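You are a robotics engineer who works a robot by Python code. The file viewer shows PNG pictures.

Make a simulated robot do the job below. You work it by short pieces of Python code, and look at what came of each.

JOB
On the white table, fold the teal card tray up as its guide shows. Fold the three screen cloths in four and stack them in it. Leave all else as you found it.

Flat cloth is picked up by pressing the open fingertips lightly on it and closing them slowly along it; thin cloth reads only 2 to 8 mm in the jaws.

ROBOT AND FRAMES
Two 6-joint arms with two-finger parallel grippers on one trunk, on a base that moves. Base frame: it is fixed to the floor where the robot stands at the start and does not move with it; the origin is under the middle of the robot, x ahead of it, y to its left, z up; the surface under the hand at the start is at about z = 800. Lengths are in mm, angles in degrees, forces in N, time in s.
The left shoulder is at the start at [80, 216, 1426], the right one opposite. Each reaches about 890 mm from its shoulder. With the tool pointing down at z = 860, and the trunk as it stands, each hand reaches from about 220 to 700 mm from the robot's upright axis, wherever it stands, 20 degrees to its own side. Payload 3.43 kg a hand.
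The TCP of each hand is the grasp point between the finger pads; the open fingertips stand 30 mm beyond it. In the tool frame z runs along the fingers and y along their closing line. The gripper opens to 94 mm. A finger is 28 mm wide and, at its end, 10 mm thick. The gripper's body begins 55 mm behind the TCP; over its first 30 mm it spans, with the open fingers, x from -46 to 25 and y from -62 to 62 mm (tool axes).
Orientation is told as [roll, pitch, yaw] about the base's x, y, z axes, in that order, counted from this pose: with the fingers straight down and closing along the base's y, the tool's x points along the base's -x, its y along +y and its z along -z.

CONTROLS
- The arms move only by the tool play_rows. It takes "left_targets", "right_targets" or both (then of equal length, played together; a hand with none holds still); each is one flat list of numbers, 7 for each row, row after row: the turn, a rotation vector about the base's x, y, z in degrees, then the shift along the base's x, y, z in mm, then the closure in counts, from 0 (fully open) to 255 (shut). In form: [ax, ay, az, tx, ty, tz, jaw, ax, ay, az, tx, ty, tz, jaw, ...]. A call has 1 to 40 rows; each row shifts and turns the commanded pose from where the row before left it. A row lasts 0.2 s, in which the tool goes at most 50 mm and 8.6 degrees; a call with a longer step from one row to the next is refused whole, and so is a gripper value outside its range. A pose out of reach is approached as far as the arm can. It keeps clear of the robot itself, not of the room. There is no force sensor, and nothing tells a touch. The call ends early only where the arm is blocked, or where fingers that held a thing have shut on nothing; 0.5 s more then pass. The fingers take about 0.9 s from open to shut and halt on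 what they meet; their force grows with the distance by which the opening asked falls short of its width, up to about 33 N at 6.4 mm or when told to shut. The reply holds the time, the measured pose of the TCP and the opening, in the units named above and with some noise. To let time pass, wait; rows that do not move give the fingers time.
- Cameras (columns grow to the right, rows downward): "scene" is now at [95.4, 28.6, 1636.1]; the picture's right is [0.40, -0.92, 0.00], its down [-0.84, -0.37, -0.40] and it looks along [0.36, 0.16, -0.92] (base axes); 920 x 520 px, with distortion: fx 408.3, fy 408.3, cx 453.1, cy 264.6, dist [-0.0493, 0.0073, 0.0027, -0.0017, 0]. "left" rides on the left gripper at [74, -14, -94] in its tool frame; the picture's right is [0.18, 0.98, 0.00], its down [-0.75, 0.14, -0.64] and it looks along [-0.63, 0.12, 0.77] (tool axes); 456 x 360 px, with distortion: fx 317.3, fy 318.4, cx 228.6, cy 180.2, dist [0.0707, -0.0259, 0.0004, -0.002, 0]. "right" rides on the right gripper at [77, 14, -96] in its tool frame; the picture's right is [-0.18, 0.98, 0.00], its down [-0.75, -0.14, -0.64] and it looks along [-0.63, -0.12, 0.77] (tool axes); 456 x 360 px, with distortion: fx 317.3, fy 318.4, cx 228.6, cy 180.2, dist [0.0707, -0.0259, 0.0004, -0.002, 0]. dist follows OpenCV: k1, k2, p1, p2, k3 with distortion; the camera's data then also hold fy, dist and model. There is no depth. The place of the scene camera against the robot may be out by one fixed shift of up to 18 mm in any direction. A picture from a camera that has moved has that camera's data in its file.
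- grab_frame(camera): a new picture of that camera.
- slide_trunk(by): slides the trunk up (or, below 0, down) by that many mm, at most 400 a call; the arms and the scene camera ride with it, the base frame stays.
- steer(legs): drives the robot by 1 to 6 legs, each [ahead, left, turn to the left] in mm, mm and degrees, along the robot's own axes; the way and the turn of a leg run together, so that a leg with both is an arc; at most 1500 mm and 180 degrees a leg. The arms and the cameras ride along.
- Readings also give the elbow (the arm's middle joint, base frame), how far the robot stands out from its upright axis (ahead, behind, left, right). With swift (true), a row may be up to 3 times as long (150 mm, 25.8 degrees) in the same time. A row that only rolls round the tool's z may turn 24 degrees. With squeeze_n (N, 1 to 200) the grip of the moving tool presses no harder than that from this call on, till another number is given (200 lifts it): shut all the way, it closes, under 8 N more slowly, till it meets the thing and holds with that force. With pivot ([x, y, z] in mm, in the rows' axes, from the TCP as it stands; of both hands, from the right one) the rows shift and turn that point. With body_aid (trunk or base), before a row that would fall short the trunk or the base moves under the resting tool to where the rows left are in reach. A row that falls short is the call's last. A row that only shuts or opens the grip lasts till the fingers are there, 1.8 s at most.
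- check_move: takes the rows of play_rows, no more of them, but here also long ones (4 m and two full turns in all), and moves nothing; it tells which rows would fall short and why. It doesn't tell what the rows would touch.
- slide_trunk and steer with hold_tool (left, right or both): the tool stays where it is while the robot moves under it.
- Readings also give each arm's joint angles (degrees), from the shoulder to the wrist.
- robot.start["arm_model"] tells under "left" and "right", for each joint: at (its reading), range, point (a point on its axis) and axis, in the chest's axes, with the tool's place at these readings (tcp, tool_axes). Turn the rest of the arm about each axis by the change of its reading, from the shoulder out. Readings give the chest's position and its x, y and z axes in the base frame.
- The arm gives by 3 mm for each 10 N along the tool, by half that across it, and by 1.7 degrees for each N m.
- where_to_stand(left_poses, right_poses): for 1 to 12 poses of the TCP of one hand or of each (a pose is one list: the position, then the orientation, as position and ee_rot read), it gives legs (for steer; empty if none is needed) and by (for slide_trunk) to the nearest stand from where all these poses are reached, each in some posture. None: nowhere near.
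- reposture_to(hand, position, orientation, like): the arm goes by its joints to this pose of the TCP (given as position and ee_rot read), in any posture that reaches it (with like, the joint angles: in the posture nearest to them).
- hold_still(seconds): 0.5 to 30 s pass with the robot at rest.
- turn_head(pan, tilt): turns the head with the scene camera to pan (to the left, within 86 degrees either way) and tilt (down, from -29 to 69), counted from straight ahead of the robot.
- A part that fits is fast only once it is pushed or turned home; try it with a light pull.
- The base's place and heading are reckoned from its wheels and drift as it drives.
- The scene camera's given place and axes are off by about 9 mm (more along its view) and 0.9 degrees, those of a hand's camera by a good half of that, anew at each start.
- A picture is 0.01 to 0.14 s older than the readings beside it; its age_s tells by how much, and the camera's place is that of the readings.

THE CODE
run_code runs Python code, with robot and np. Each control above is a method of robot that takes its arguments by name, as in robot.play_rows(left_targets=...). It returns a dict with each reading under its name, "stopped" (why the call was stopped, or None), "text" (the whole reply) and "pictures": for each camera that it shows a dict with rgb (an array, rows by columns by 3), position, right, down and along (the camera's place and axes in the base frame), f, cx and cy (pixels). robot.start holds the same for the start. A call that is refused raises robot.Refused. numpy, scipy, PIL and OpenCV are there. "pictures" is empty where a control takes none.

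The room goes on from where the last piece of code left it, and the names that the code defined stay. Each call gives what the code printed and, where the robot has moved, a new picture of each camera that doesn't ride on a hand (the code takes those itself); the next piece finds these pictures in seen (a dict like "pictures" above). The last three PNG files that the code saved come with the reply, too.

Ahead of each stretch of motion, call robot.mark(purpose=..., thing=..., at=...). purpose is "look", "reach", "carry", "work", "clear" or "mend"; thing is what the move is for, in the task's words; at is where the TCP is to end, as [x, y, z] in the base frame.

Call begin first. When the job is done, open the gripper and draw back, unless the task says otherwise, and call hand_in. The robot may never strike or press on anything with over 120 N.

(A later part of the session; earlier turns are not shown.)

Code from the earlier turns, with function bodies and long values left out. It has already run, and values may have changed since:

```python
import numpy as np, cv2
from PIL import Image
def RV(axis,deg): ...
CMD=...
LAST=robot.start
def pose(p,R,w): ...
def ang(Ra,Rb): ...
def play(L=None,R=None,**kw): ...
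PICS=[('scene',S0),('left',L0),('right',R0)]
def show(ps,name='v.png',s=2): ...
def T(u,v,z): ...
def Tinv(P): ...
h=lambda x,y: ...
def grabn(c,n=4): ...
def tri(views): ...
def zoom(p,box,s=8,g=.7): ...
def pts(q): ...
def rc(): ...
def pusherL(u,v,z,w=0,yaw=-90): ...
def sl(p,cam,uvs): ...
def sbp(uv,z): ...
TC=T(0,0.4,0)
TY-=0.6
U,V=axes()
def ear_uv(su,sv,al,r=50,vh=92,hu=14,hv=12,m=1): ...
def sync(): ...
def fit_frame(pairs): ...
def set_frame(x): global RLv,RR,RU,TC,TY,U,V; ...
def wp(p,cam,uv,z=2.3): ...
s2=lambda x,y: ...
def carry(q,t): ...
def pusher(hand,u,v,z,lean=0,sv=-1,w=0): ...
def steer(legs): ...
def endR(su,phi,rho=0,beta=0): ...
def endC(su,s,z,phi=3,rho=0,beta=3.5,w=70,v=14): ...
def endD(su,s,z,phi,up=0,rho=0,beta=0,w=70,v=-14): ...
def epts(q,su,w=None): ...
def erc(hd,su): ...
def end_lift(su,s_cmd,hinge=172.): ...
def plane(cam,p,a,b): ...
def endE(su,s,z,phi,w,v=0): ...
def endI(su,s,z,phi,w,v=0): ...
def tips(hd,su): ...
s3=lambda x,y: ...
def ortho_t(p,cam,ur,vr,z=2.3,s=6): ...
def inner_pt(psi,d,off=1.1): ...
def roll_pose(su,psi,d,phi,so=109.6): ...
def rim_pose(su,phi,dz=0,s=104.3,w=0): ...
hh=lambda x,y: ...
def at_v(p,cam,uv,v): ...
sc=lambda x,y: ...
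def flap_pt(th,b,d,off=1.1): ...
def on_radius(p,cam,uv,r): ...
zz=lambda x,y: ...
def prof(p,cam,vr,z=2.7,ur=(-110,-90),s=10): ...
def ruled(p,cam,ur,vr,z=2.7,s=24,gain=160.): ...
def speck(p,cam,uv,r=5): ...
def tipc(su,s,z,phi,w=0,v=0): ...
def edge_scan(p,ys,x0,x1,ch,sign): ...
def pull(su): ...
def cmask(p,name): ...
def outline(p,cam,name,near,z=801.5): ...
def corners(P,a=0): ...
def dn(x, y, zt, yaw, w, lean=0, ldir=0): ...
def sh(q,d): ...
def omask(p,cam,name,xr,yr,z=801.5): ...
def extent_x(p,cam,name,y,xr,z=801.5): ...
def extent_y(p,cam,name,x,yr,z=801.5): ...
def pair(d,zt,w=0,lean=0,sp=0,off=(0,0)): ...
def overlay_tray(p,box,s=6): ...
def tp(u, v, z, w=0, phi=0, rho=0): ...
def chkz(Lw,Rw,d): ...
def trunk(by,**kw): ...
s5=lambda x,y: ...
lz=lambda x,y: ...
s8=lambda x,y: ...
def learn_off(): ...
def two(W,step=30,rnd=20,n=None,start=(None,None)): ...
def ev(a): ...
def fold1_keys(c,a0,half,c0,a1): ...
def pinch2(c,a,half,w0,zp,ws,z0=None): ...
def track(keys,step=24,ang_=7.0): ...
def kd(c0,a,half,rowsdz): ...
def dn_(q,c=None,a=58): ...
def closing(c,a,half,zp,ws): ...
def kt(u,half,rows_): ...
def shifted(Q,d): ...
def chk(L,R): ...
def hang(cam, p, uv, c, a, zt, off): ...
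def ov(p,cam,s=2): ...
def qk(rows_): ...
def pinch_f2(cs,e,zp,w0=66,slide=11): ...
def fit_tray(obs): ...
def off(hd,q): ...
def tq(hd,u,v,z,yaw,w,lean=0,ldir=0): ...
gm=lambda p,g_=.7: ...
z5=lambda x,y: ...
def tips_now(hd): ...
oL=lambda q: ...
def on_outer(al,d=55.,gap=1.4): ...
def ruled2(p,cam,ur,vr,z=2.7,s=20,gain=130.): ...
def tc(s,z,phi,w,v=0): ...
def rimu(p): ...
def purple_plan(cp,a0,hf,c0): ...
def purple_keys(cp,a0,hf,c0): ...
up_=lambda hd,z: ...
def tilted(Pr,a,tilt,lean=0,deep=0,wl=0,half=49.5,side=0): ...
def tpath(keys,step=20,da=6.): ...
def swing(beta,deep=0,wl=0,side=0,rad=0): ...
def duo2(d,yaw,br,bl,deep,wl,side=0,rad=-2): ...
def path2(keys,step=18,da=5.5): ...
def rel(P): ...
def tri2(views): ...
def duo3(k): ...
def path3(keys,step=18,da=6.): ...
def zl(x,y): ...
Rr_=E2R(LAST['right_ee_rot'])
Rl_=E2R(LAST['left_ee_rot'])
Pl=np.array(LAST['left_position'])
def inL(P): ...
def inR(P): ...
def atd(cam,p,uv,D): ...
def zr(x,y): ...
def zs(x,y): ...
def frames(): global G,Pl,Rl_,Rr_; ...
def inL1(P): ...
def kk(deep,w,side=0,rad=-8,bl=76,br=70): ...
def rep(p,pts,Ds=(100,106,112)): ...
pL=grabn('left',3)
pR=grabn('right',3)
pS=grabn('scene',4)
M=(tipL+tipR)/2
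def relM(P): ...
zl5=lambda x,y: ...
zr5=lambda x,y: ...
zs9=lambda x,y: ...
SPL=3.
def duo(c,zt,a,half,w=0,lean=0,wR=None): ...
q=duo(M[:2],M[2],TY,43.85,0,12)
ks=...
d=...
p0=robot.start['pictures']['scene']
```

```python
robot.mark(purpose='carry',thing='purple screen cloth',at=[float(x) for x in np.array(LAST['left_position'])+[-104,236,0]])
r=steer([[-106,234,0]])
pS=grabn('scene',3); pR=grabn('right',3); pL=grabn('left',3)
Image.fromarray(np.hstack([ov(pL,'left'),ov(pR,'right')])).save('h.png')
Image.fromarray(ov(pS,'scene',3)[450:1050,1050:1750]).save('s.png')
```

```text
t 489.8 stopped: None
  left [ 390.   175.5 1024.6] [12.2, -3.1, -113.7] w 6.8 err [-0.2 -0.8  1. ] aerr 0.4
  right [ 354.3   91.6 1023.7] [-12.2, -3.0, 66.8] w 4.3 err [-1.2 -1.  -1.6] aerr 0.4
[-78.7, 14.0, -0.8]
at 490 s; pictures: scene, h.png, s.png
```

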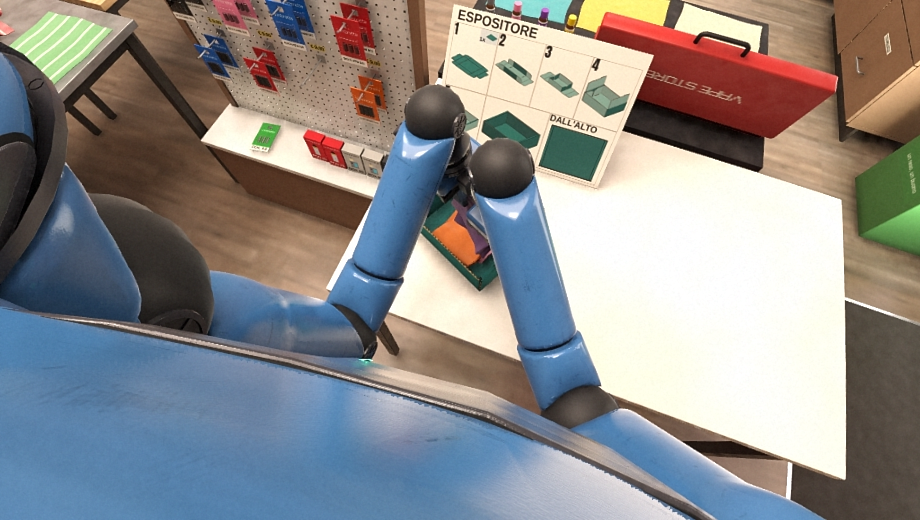

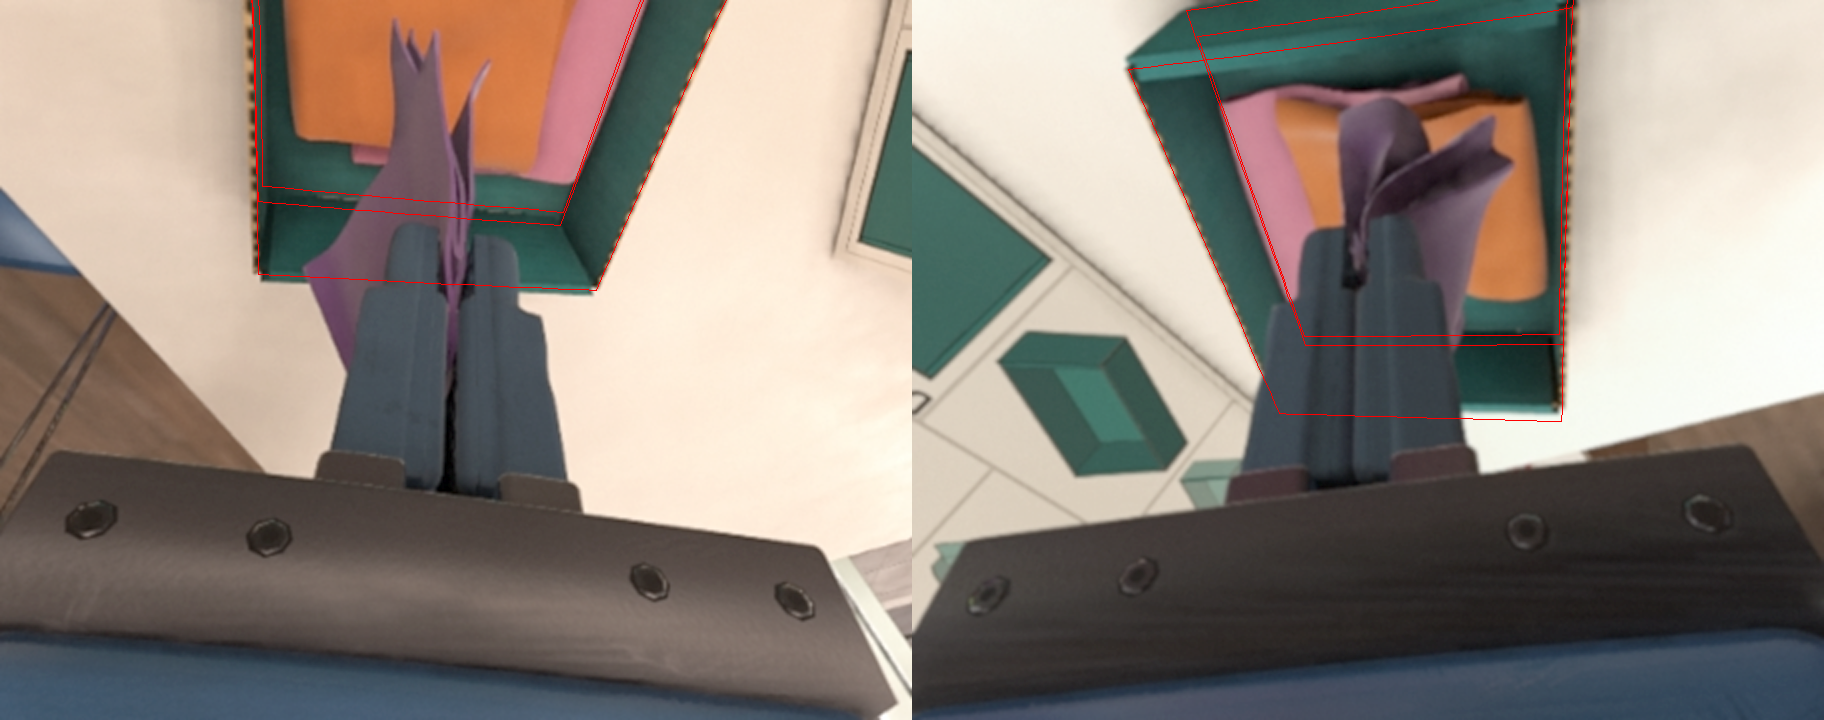

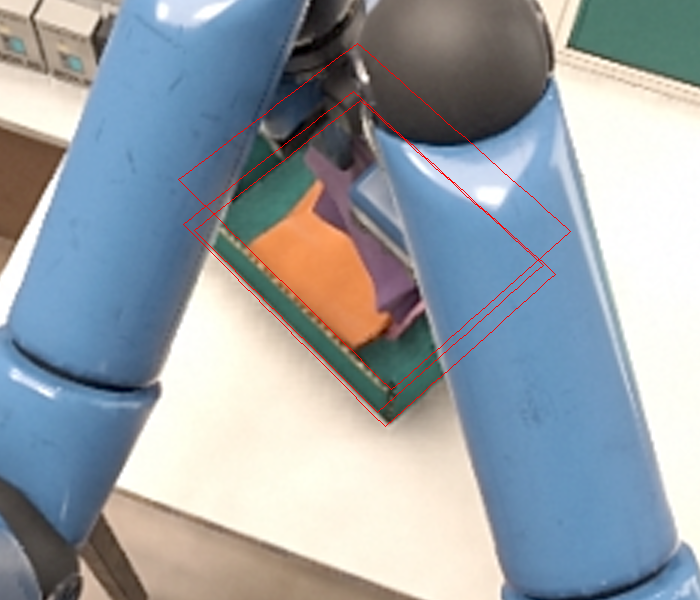

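```python
for nm,(cam,p,uv,z) in dict(RN=('left',pL,h(260,281),67.4),RF=('left',pL,h(597,293),67.4),LN=('right',pR,hh(1562,413),67.4),RFr=('right',pR,hh(1126,61),67.4),near=('left',pL,h(251,100),63),far=('left',pL,h(690,85),63),near2=('right',pR,hh(1570,120),63),far2=('right',pR,hh(1190,215),63)).items():
    print(nm,Tinv(wp(p,cam,uv,z)).round(1))
pL=grabn('left',8); pR=grabn('right',8)
Image.fromarray(np.vstack([zoom(pL,(120,70,310,155),8,.5),zoom(pR,(150,130,340,215),8,.45)])).save('z.png')
```

```text
RN [-112.2  -87.2   67.4]
RF [-110.3   89.5   67.4]
LN [101.  -88.3  67.4]
RFr [-111.5   87.1   67.4]
near [-28.7 -89.4  63. ]
far [ 0.4 92.3 63. ]
near2 [-67.3 -88.6  63. ]
far2 [-37.2  92.3  63. ]
at 490 s; pictures: z.png
```

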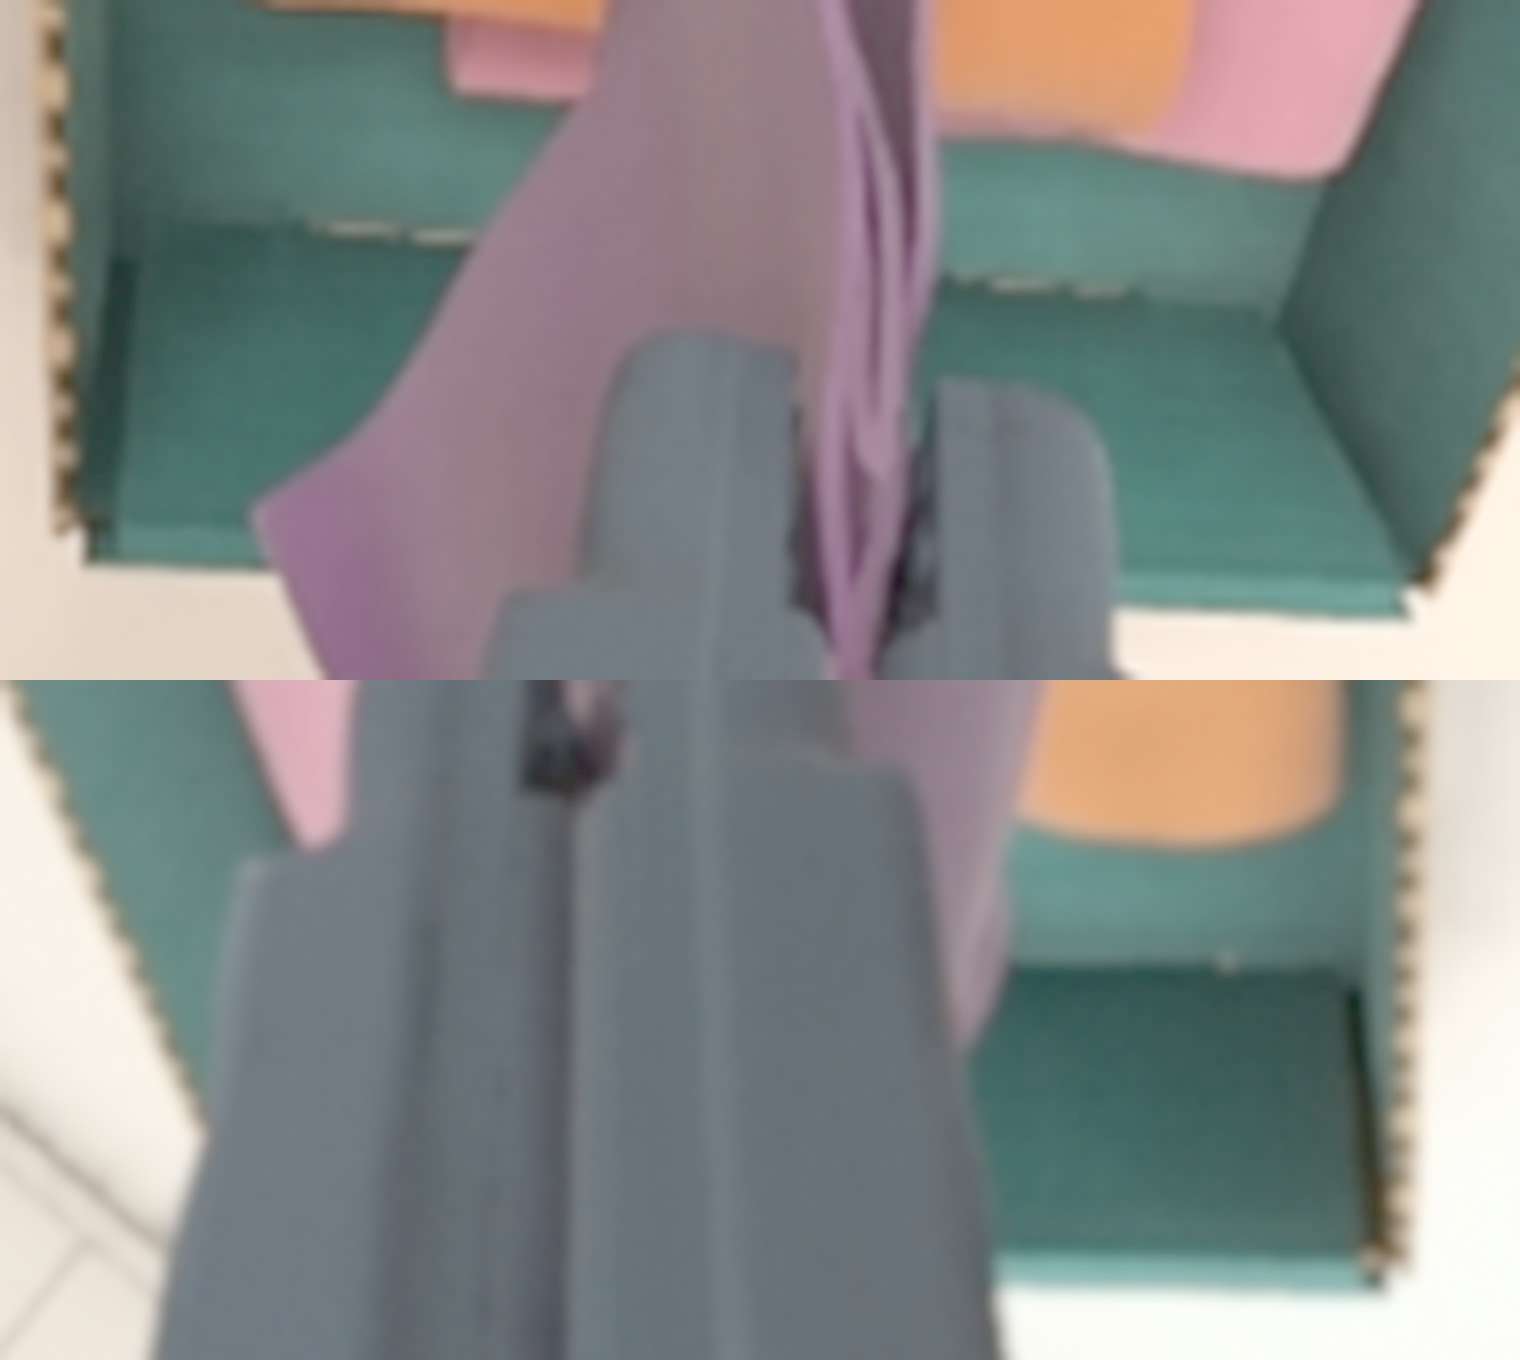

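```python
set_frame([*(TC[:2]-4*U[:2]+.7*V[:2]),TY])
frames(); M=(Pl+Rl_@[0,0,30]+np.array(LAST['right_position'])+Rr_@[0,0,30])/2; print(Tinv(M).round())
u0=-10
ks=[(-100,982,0,12),(-118,958,0,10),(-97,941,0,7),(-50,930,0,1),(-10,905,0,-5),(14,878,0,-8)]
k=[(*M[:2],M[2],TY,43.85,0,12)]+kt(u0,43.85,ks)
L,R=track(k,17,7); L2,R2=track(kt(u0,43.85,[(14,878,0,-8),(37,845,0,-11),(41,832,0,-11)]),15,7)
t=chk(L+L2,R+R2); print(t,len(L))
if 'every row' in t:
    robot.mark(purpose='carry',thing='purple screen cloth',at=[float(x) for x in L2[-1]['p']])
    r=play(L,R); print([k for k in r if 'reach' in k])
    pL=grabn('left',2); pR=grabn('right',2); show([gm(pL),gm(pR)],'h.png',2)
```

```text
[-47. -41. 195.]
every row is in reach 17
t 493.6 stopped: None
  left [464.8 181.6 908.7] [-8.0, -2.6, -113.6] w 6.8 err [-0.3 -2.3  1.2] aerr 0.7
  right [429.5  98.9 907.1] [8.0, -3.2, 66.3] w 4.3 err [-0.2 -2.  -1.4] aerr 0.5
[]
at 494 s; pictures: scene, h.png
```

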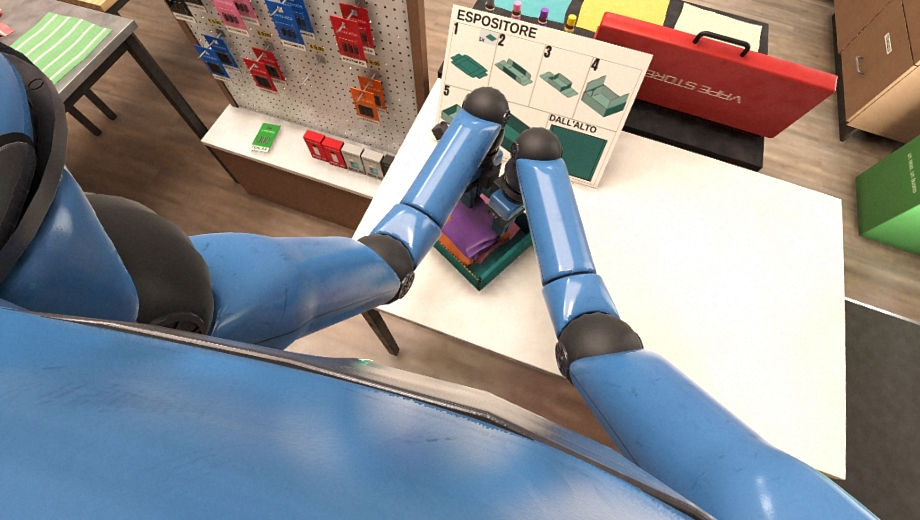

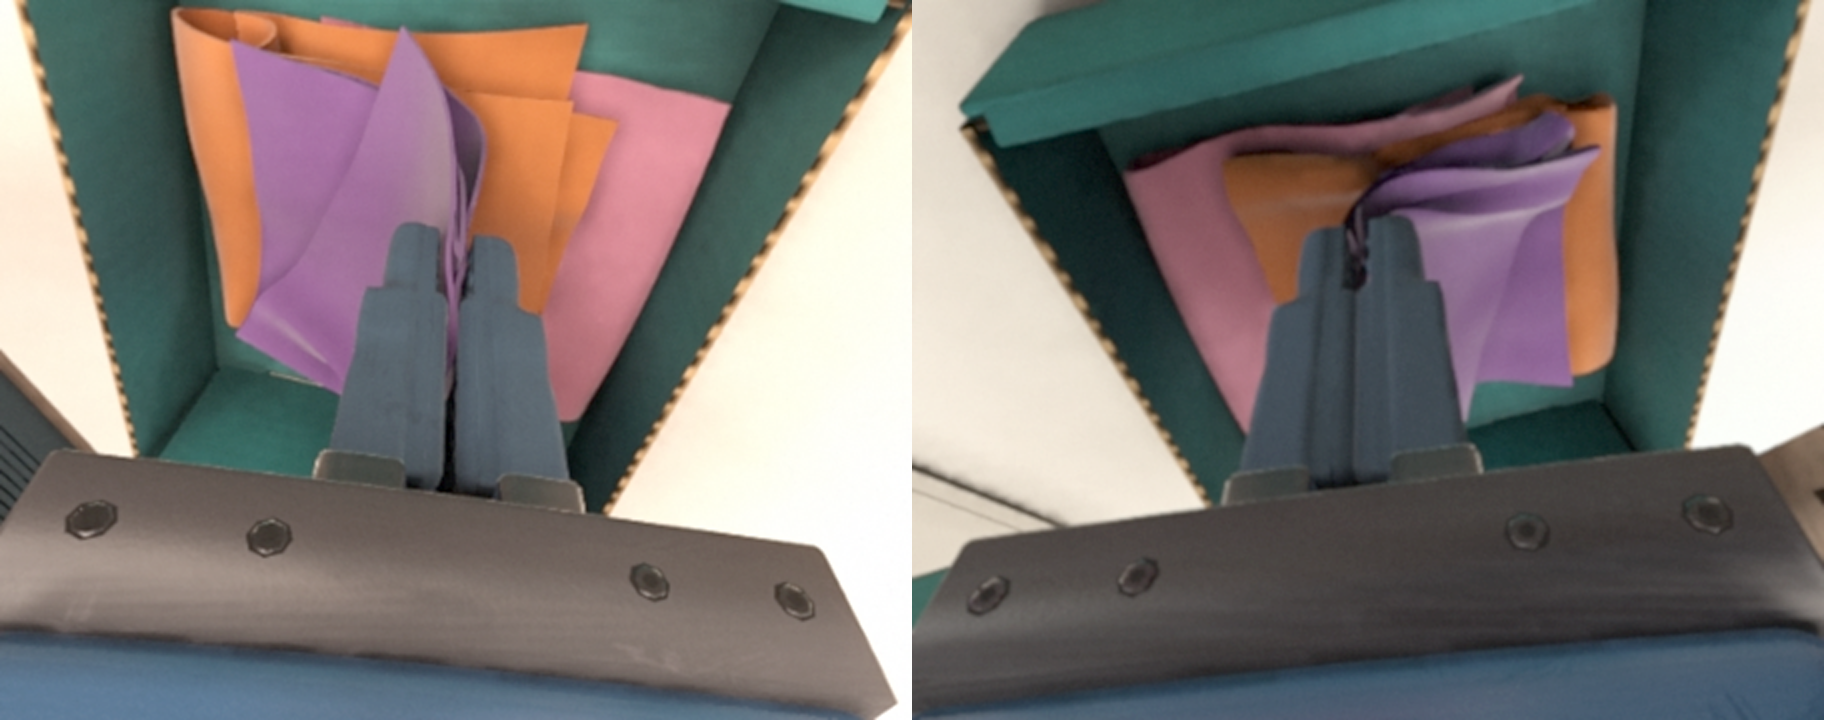

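```python
pL=grabn('left',4); pR=grabn('right',4); pS=grabn('scene',4)
Image.fromarray(zoom(pL,(80,0,320,210),6,.6)).save('a.png')
Image.fromarray(zoom(pR,(140,30,370,220),6,.55)).save('b.png')
Image.fromarray(zoom(pS,(430,180,540,290),9,.6)).save('c.png')
P,e=tri2([('left',pL,h(234,41)),('right',pR,hh(1572,386))]); print('inner corner',Tinv(P).round(),e)
P,e=tri2([('left',pL,h(237,333)),('right',pR,hh(1600,147))]); print('fold end',Tinv(P).round(),e)
for nm,uv,z in (('or1',(587,24),12),('or2',(573,101),14),('or3',(615,121),12),('orR',(175,9),20)): print(nm,Tinv(wp(pL,'left',h(*uv),z)).round())
```

```text
inner corner [ 56. -57.  31.] 0.2550328982988275
fold end [-49. -60.  34.] 0.007779332391694383
or1 [77. 36. 12.]
or2 [57. 38. 14.]
or3 [54. 52. 12.]
orR [ 56. -78.  20.]
at 494 s; pictures: a.png, b.png, c.png
```

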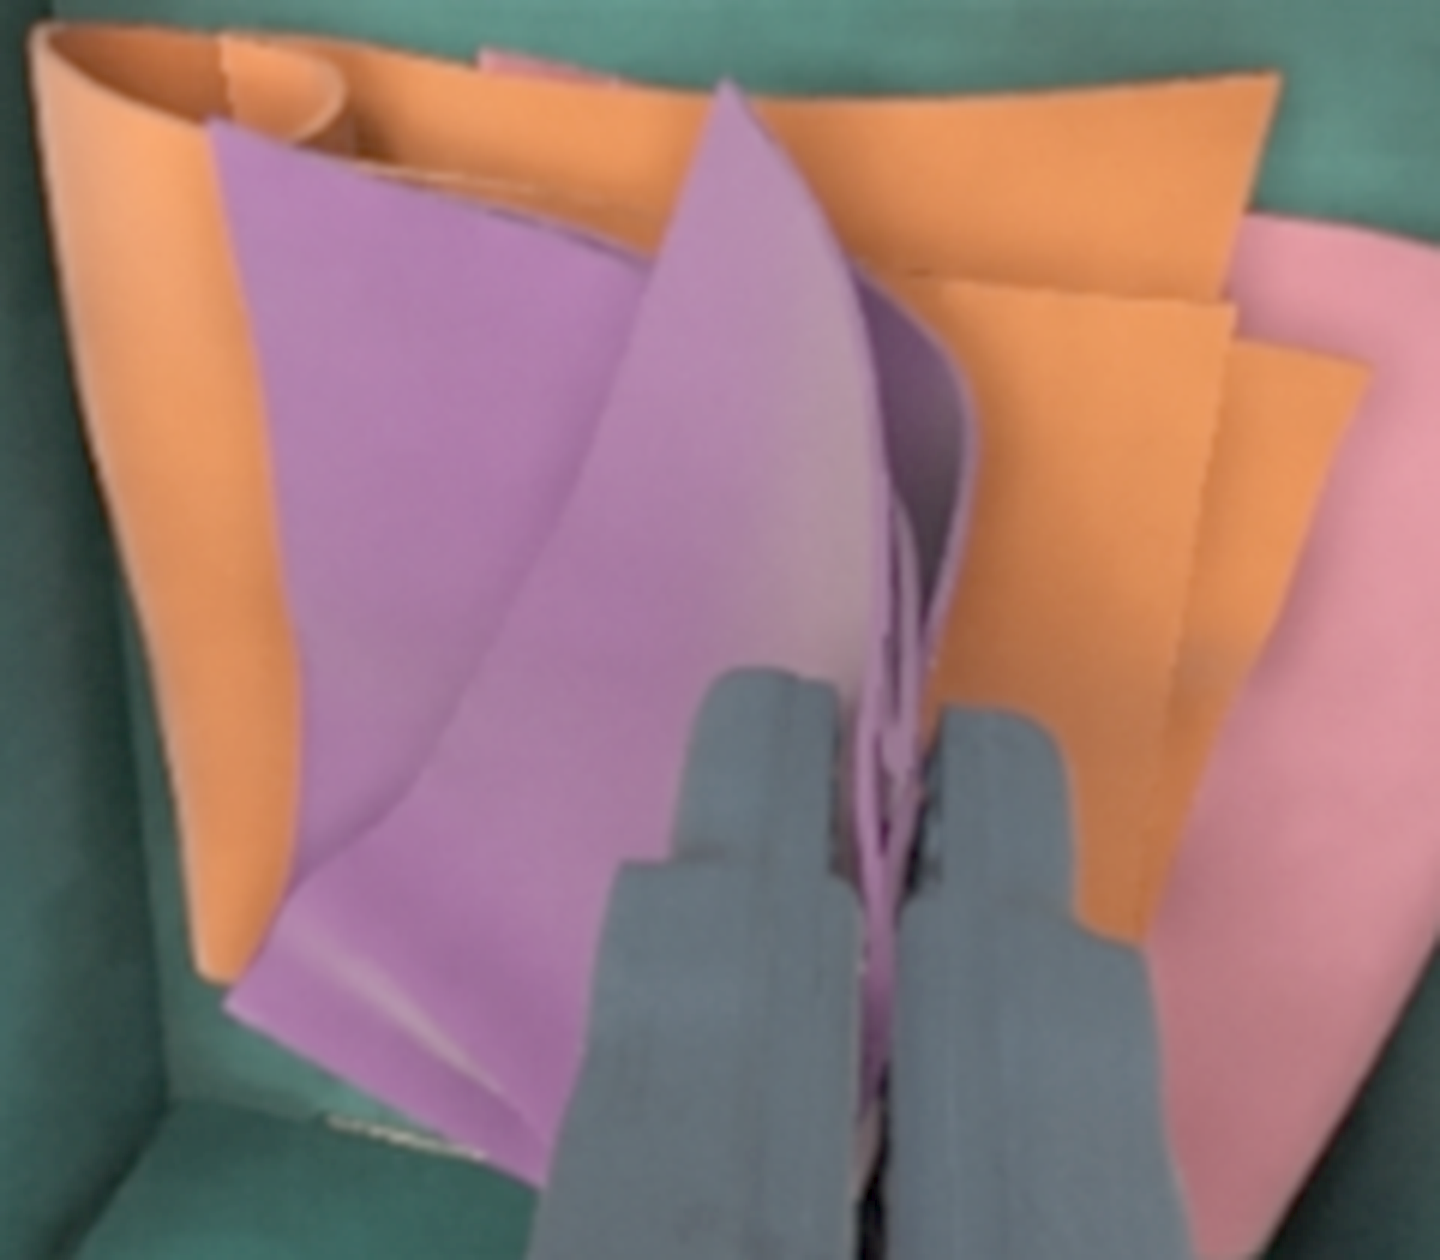

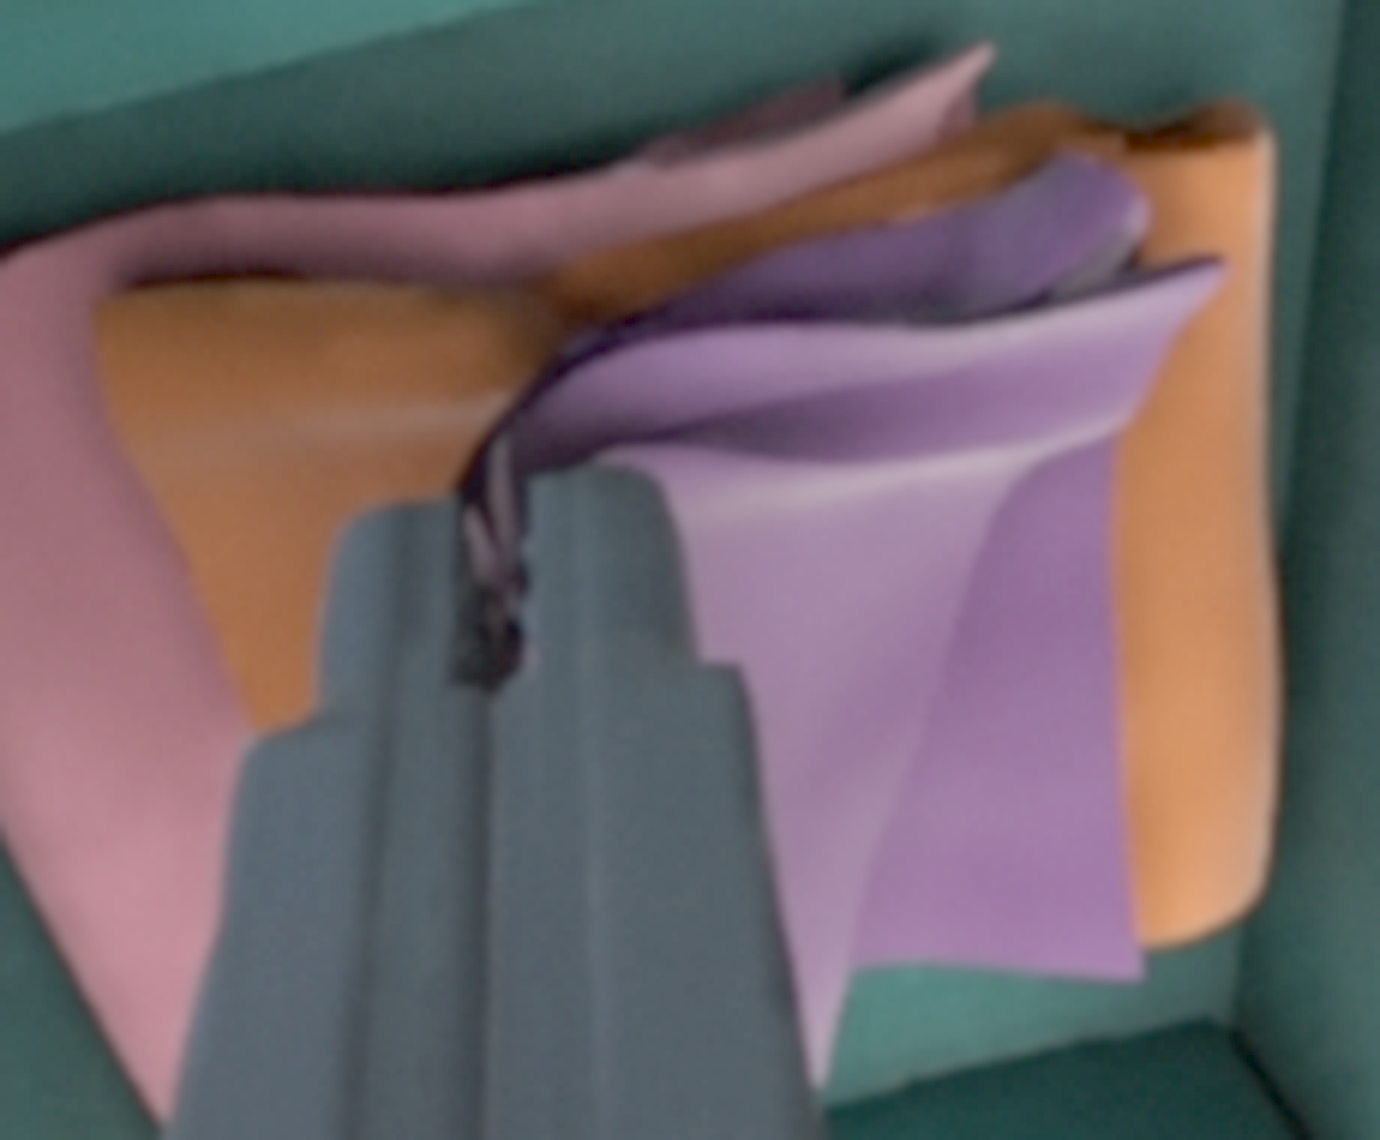

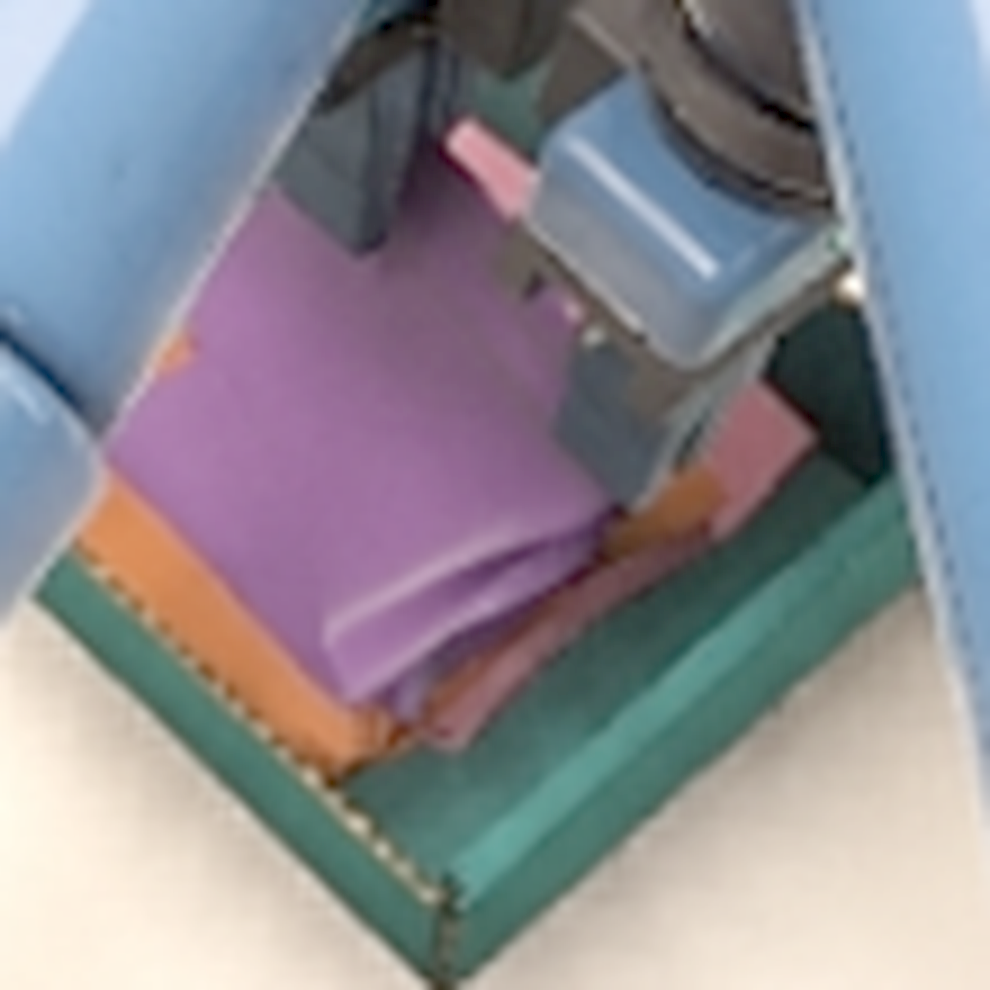

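```python
pL1,pR1=pL,pR
learn_off()
L2,R2=track(kt(u0,43.85,[(14,878,0,-8),(39,849,0,-11),(46,835,0,-11)]),15,7)
t=chk(L2,R2); print(t)
if 'every row' in t:
    r=play(L2,R2); print([k for k in r if 'reach' in k])
    pL=grabn('left',4); pR=grabn('right',4); pS=grabn('scene',4); show([gm(pL),gm(pR)],'h.png',2)
    Image.fromarray(zoom(pS,(430,170,540,290),9,.6)).save('c.png')
```

```text
every row is in reach
t 496.1 stopped: None
  left [495.6 170.6 865. ] [-11.0, -3.3, -113.5] w 6.8 err [-0.3 -1.4  1.1] aerr 0.5
  right [458.8  86.4 863.6] [11.0, -2.9, 66.3] w 4.3 err [-0.7 -2.  -1.5] aerr 0.4
[]
at 498 s; pictures: scene, h.png, c.png
```

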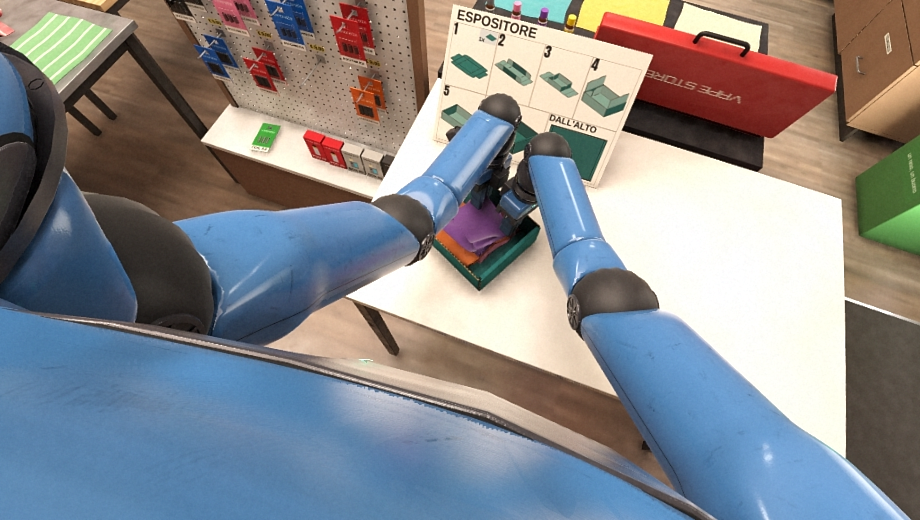

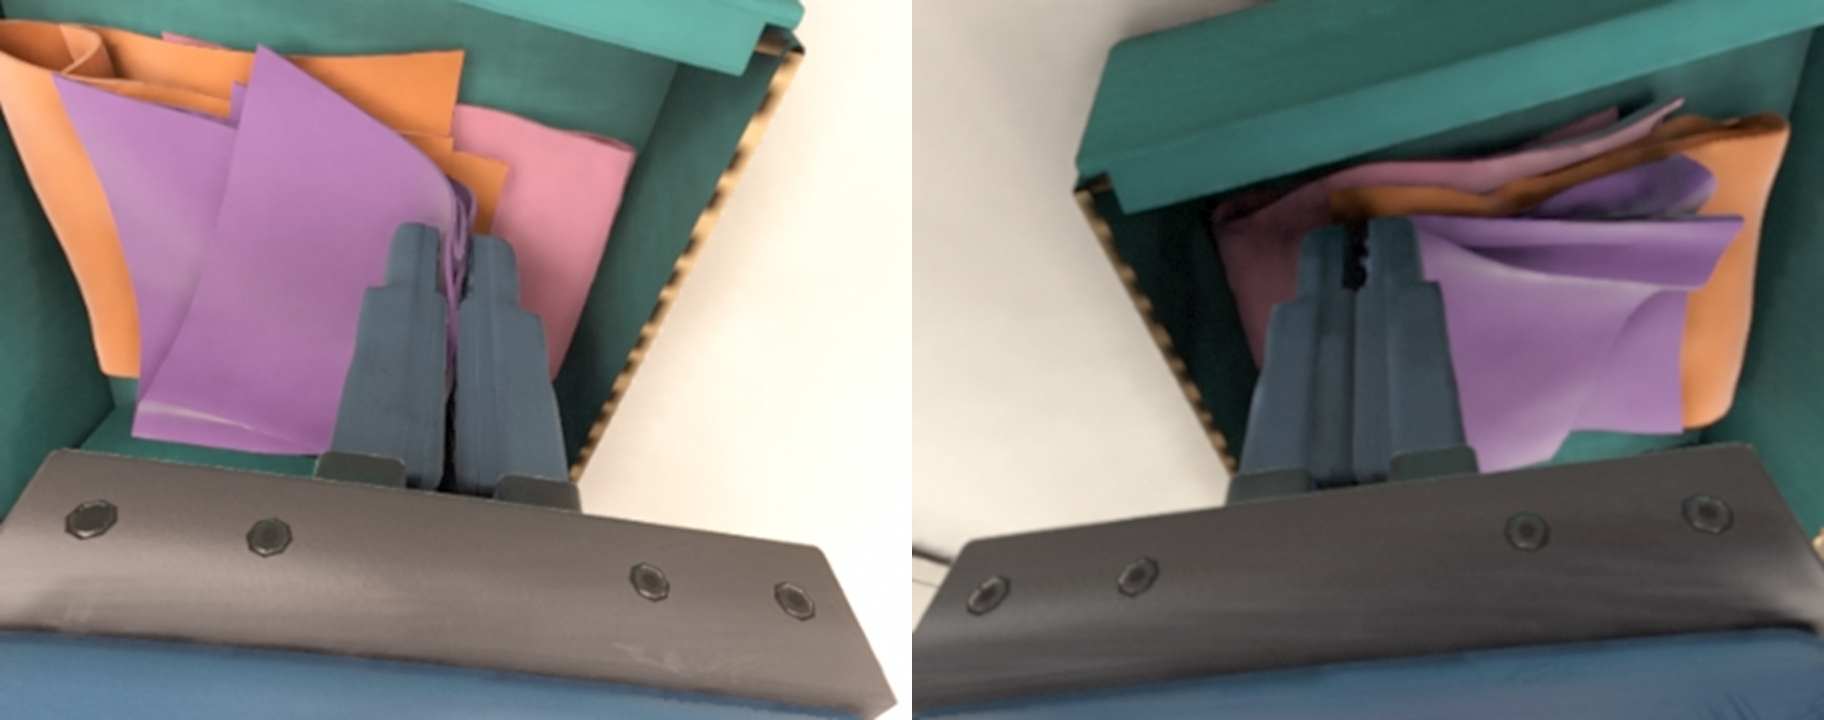

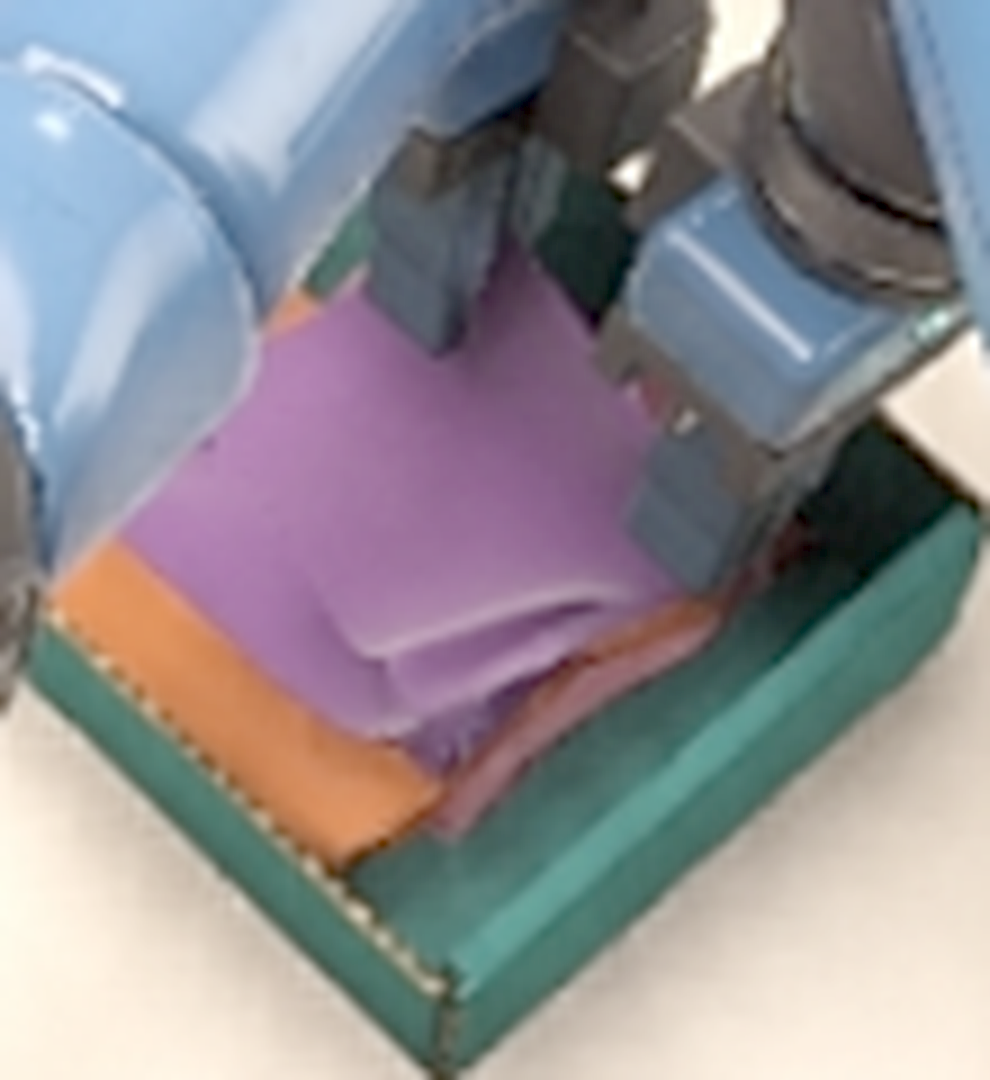

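```python
pL2,pR2=pL,pR
Image.fromarray(zoom(pL,(0,0,270,180),6,.6)).save('a.png')
Image.fromarray(zoom(pR,(190,40,450,250),6,.55)).save('b.png')
for nm,v in dict(or1=[('left',pL1,h(587,24)),('left',pL2,h(464,50))],or2=[('left',pL1,h(573,101)),('left',pL2,h(452,139))],or3=[('left',pL1,h(615,121)),('left',pL2,h(510,163))],pinkF=[('left',pL1,h(730,105)),('left',pL2,h(636,152))],
  pinkN=[('left',pL1,h(321,17)),('left',pL2,h(163,33))],inner=[('left',pL2,h(52,74)),('right',pR2,hh(1682,432))],fold=[('left',pL2,h(132,436)),('right',pR2,hh(1742,217))]).items():
    P,e=tri2(v); print(nm,Tinv(P).round(),round(e,1))
for z in (15,20,25,30,35,40): print(z,'top',Tinv(wp(pL2,'left',h(259,43),z)).round(),'peep',Tinv(wp(pL2,'left',h(232,84),z)).round(),'innerEdge',Tinv(wp(pL2,'left',h(236,127),z)).round())
```

```text
or1 [75. 36.  7.] 0.0
or2 [57. 38. 14.] 0.1
or3 [52. 53.  6.] 0.0
pinkF [65. 81. 12.] 0.1
pinkN [ 59. -41.   4.] 0.1
inner [ 53. -54.  30.] 0.2
fold [-51. -41.  49.] 0.6
15 top [ 67. -11.  15.] peep [ 56. -18.  15.] innerEdge [ 45. -18.  15.]
20 top [69. -8. 20.] peep [ 58. -15.  20.] innerEdge [ 48. -15.  20.]
25 top [71. -6. 25.] peep [ 60. -13.  25.] innerEdge [ 50. -13.  25.]
30 top [73. -4. 30.] peep [ 63. -10.  30.] innerEdge [ 53. -10.  30.]
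35 top [75. -1. 35.] peep [65. -8. 35.] innerEdge [56. -7. 35.]
40 top [77.  1. 40.] peep [67. -5. 40.] innerEdge [58. -5. 40.]
at 498 s; pictures: a.png, b.png
```

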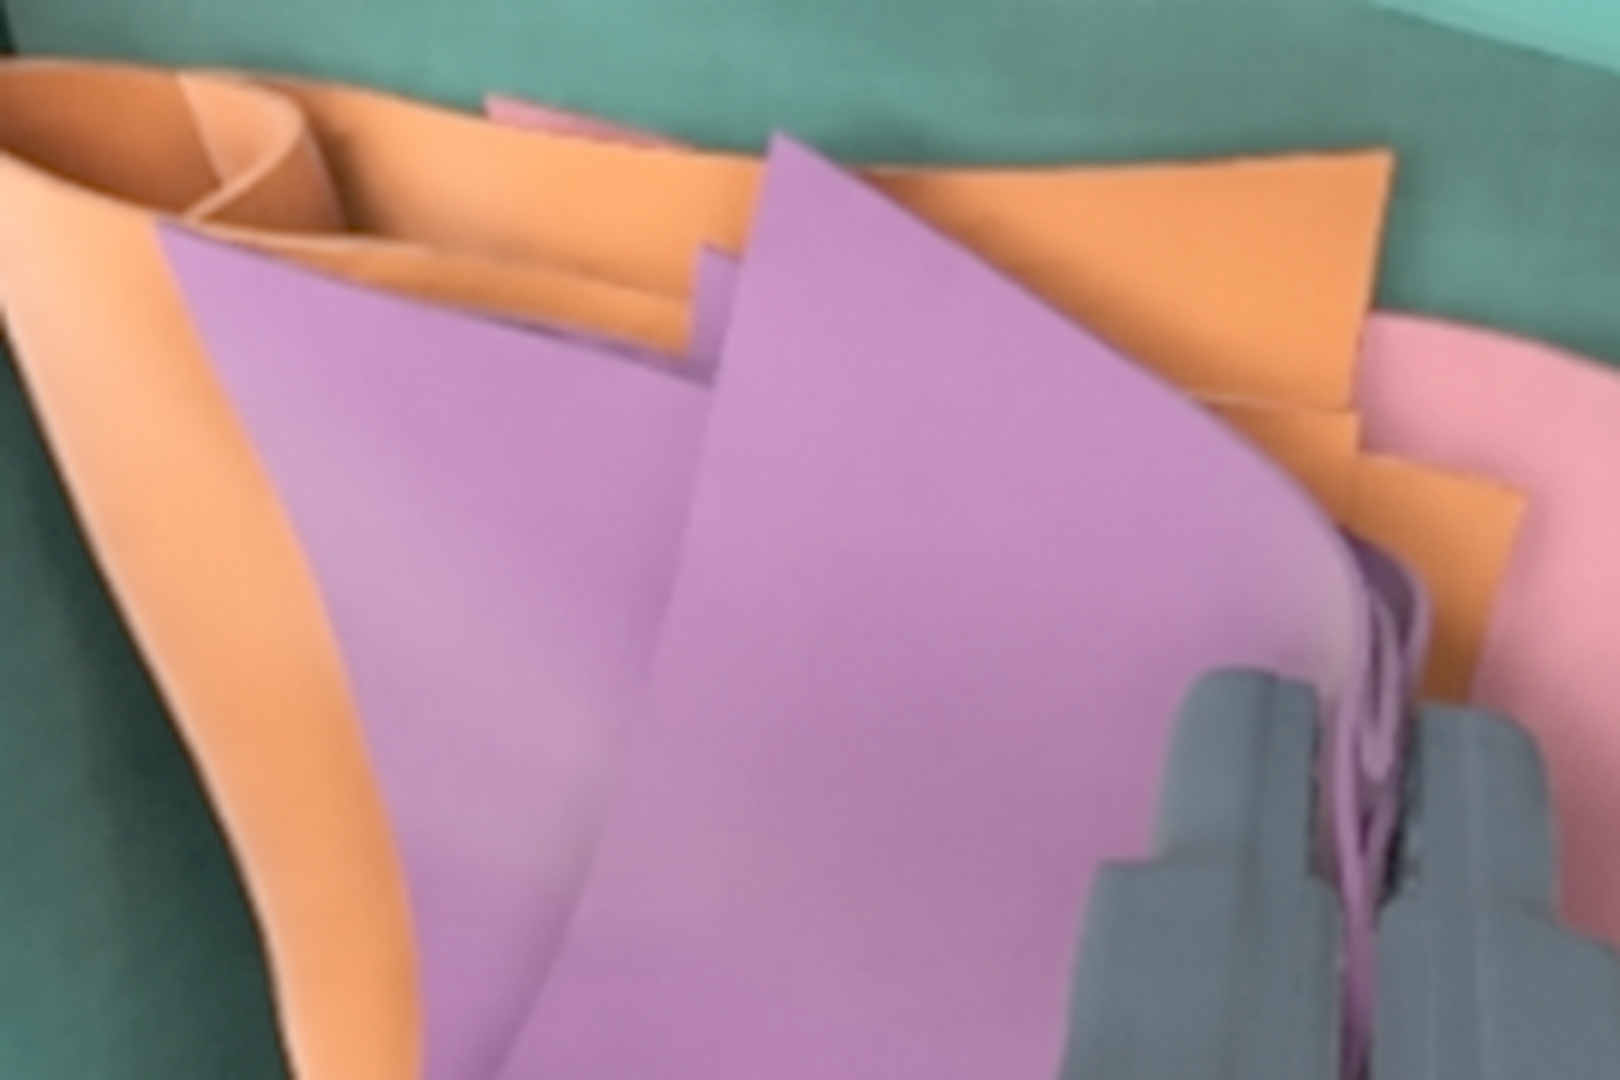

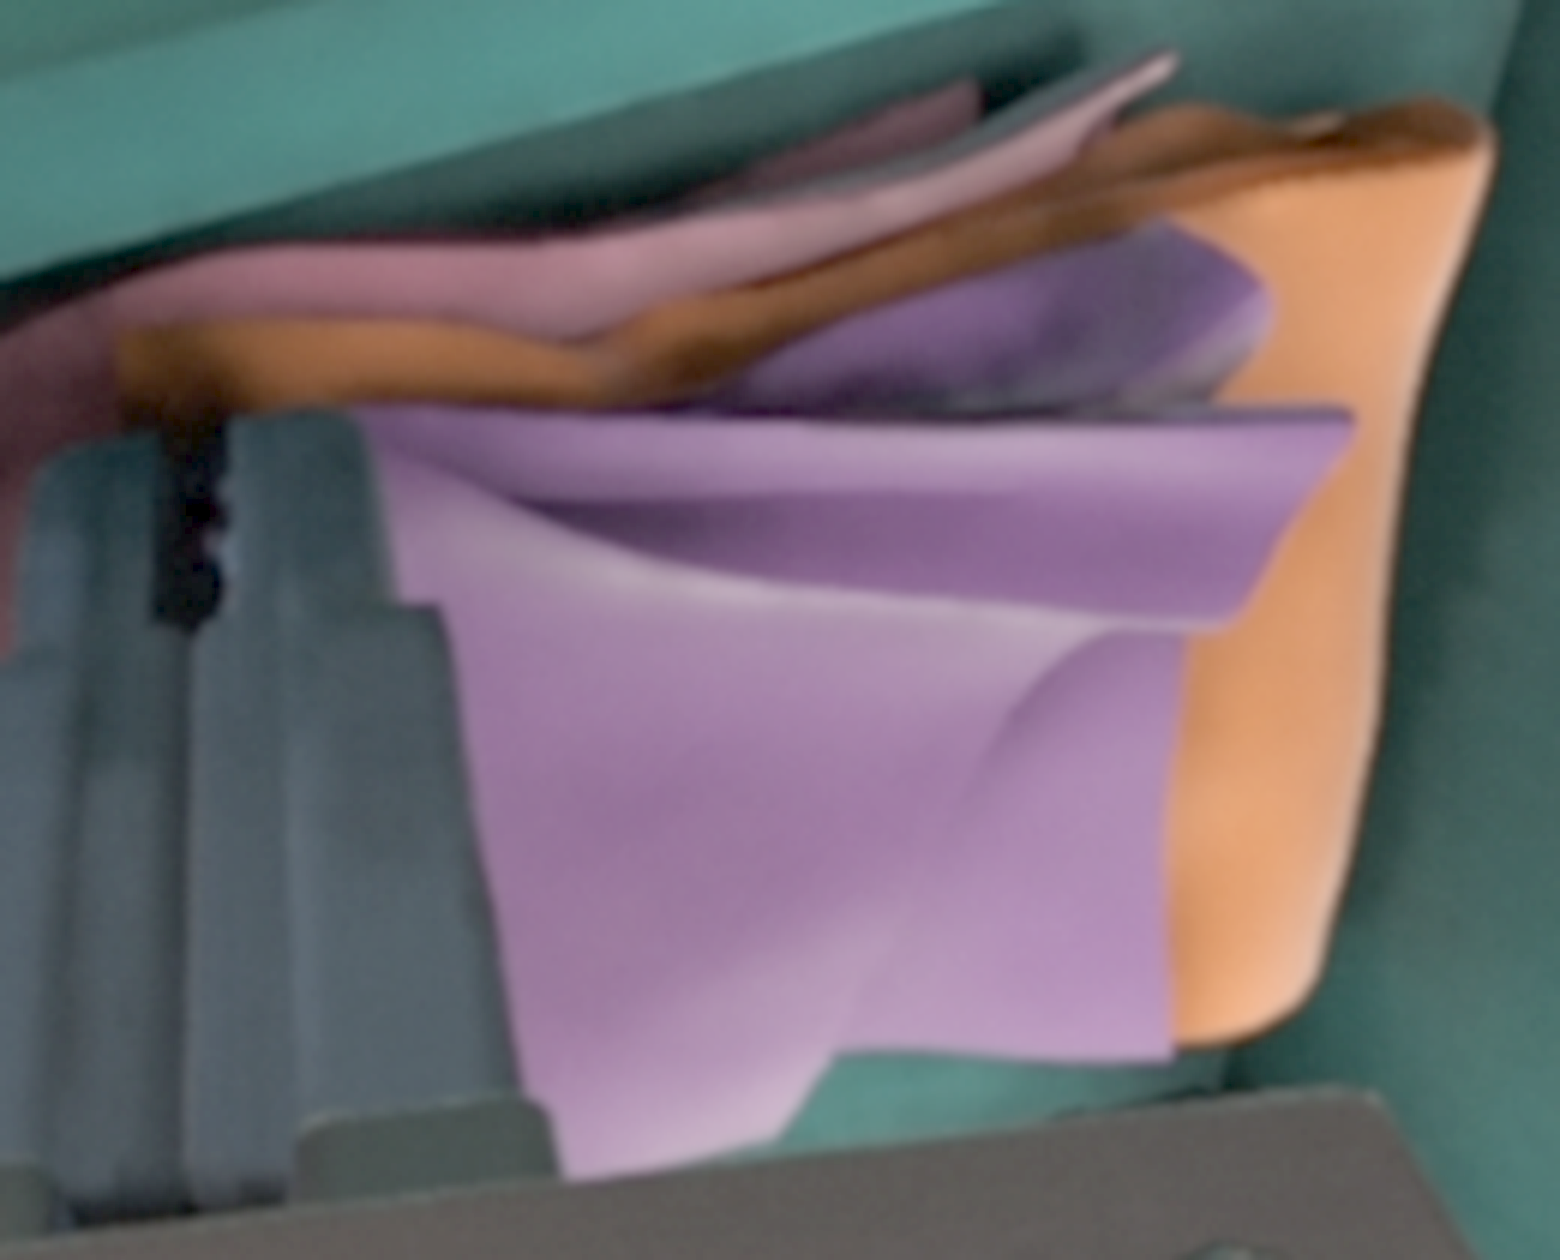

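```python
learn_off()
def tl(u,v,z,w,lean=0,spl=3.,hd='left',yaw=0):
    sg=1 if hd=='left' else -1; tip=T(u,v,z); a=TY+yaw
    q=dn(*tip,a-90*sg,w,lean,180+a); R_=RV(np.r_[ev(a),0],-spl*sg)@q['R']
    return off(hd,pose(tip-30*R_[:,2],R_,w))
uL,uR=u0+43.85,u0-43.85
L=[tl(uL,49,32,0,-10),tl(uL,51,27,0,-8),tl(uL,51,27,18,-8),tl(uL+1,53,29,18,-3),tl(uL+2,54,40,18,0,4),tl(uL+3,53,56,18,0,6),tl(uL+5,46,68,18,0,9),tl(uL+7,30,68,10,0,12),tl(42,17,58,0,0,14),tl(42,13,50,0,0,14)]
R=[tl(uR,49,31,0,-10,hd='right'),tl(uR,51,28,0,-8,hd='right')]; R+=[R[-1]]*(len(L)-2)
t=chk(L,R); print(t)
if 'every row' in t:
    robot.mark(purpose='mend',thing='purple screen cloth',at=[float(x) for x in L[-1]['p']])
    r=play(L,R); print([k for k in r if 'reach' in k])
    pL=grabn('left',3); pR=grabn('right',3); pS=grabn('scene',3); show([gm(pL),gm(pR)],'h.png',2)
    Image.fromarray(zoom(pS,(430,170,540,290),9,.6)).save('c.png')
```

```text
every row is in reach
t 500.7 stopped: None
  left [466.2 198.  879.2] [-0.2, -14.0, -113.6] w 0.0 err [ 0.2 -1.2  1.2] aerr 0.6
  right [462.7  84.8 857.6] [8.3, -3.0, 66.5] w 4.3 err [-0.4 -2.3 -1.6] aerr 0.6
[]
at 501 s; pictures: scene, h.png, c.png
```

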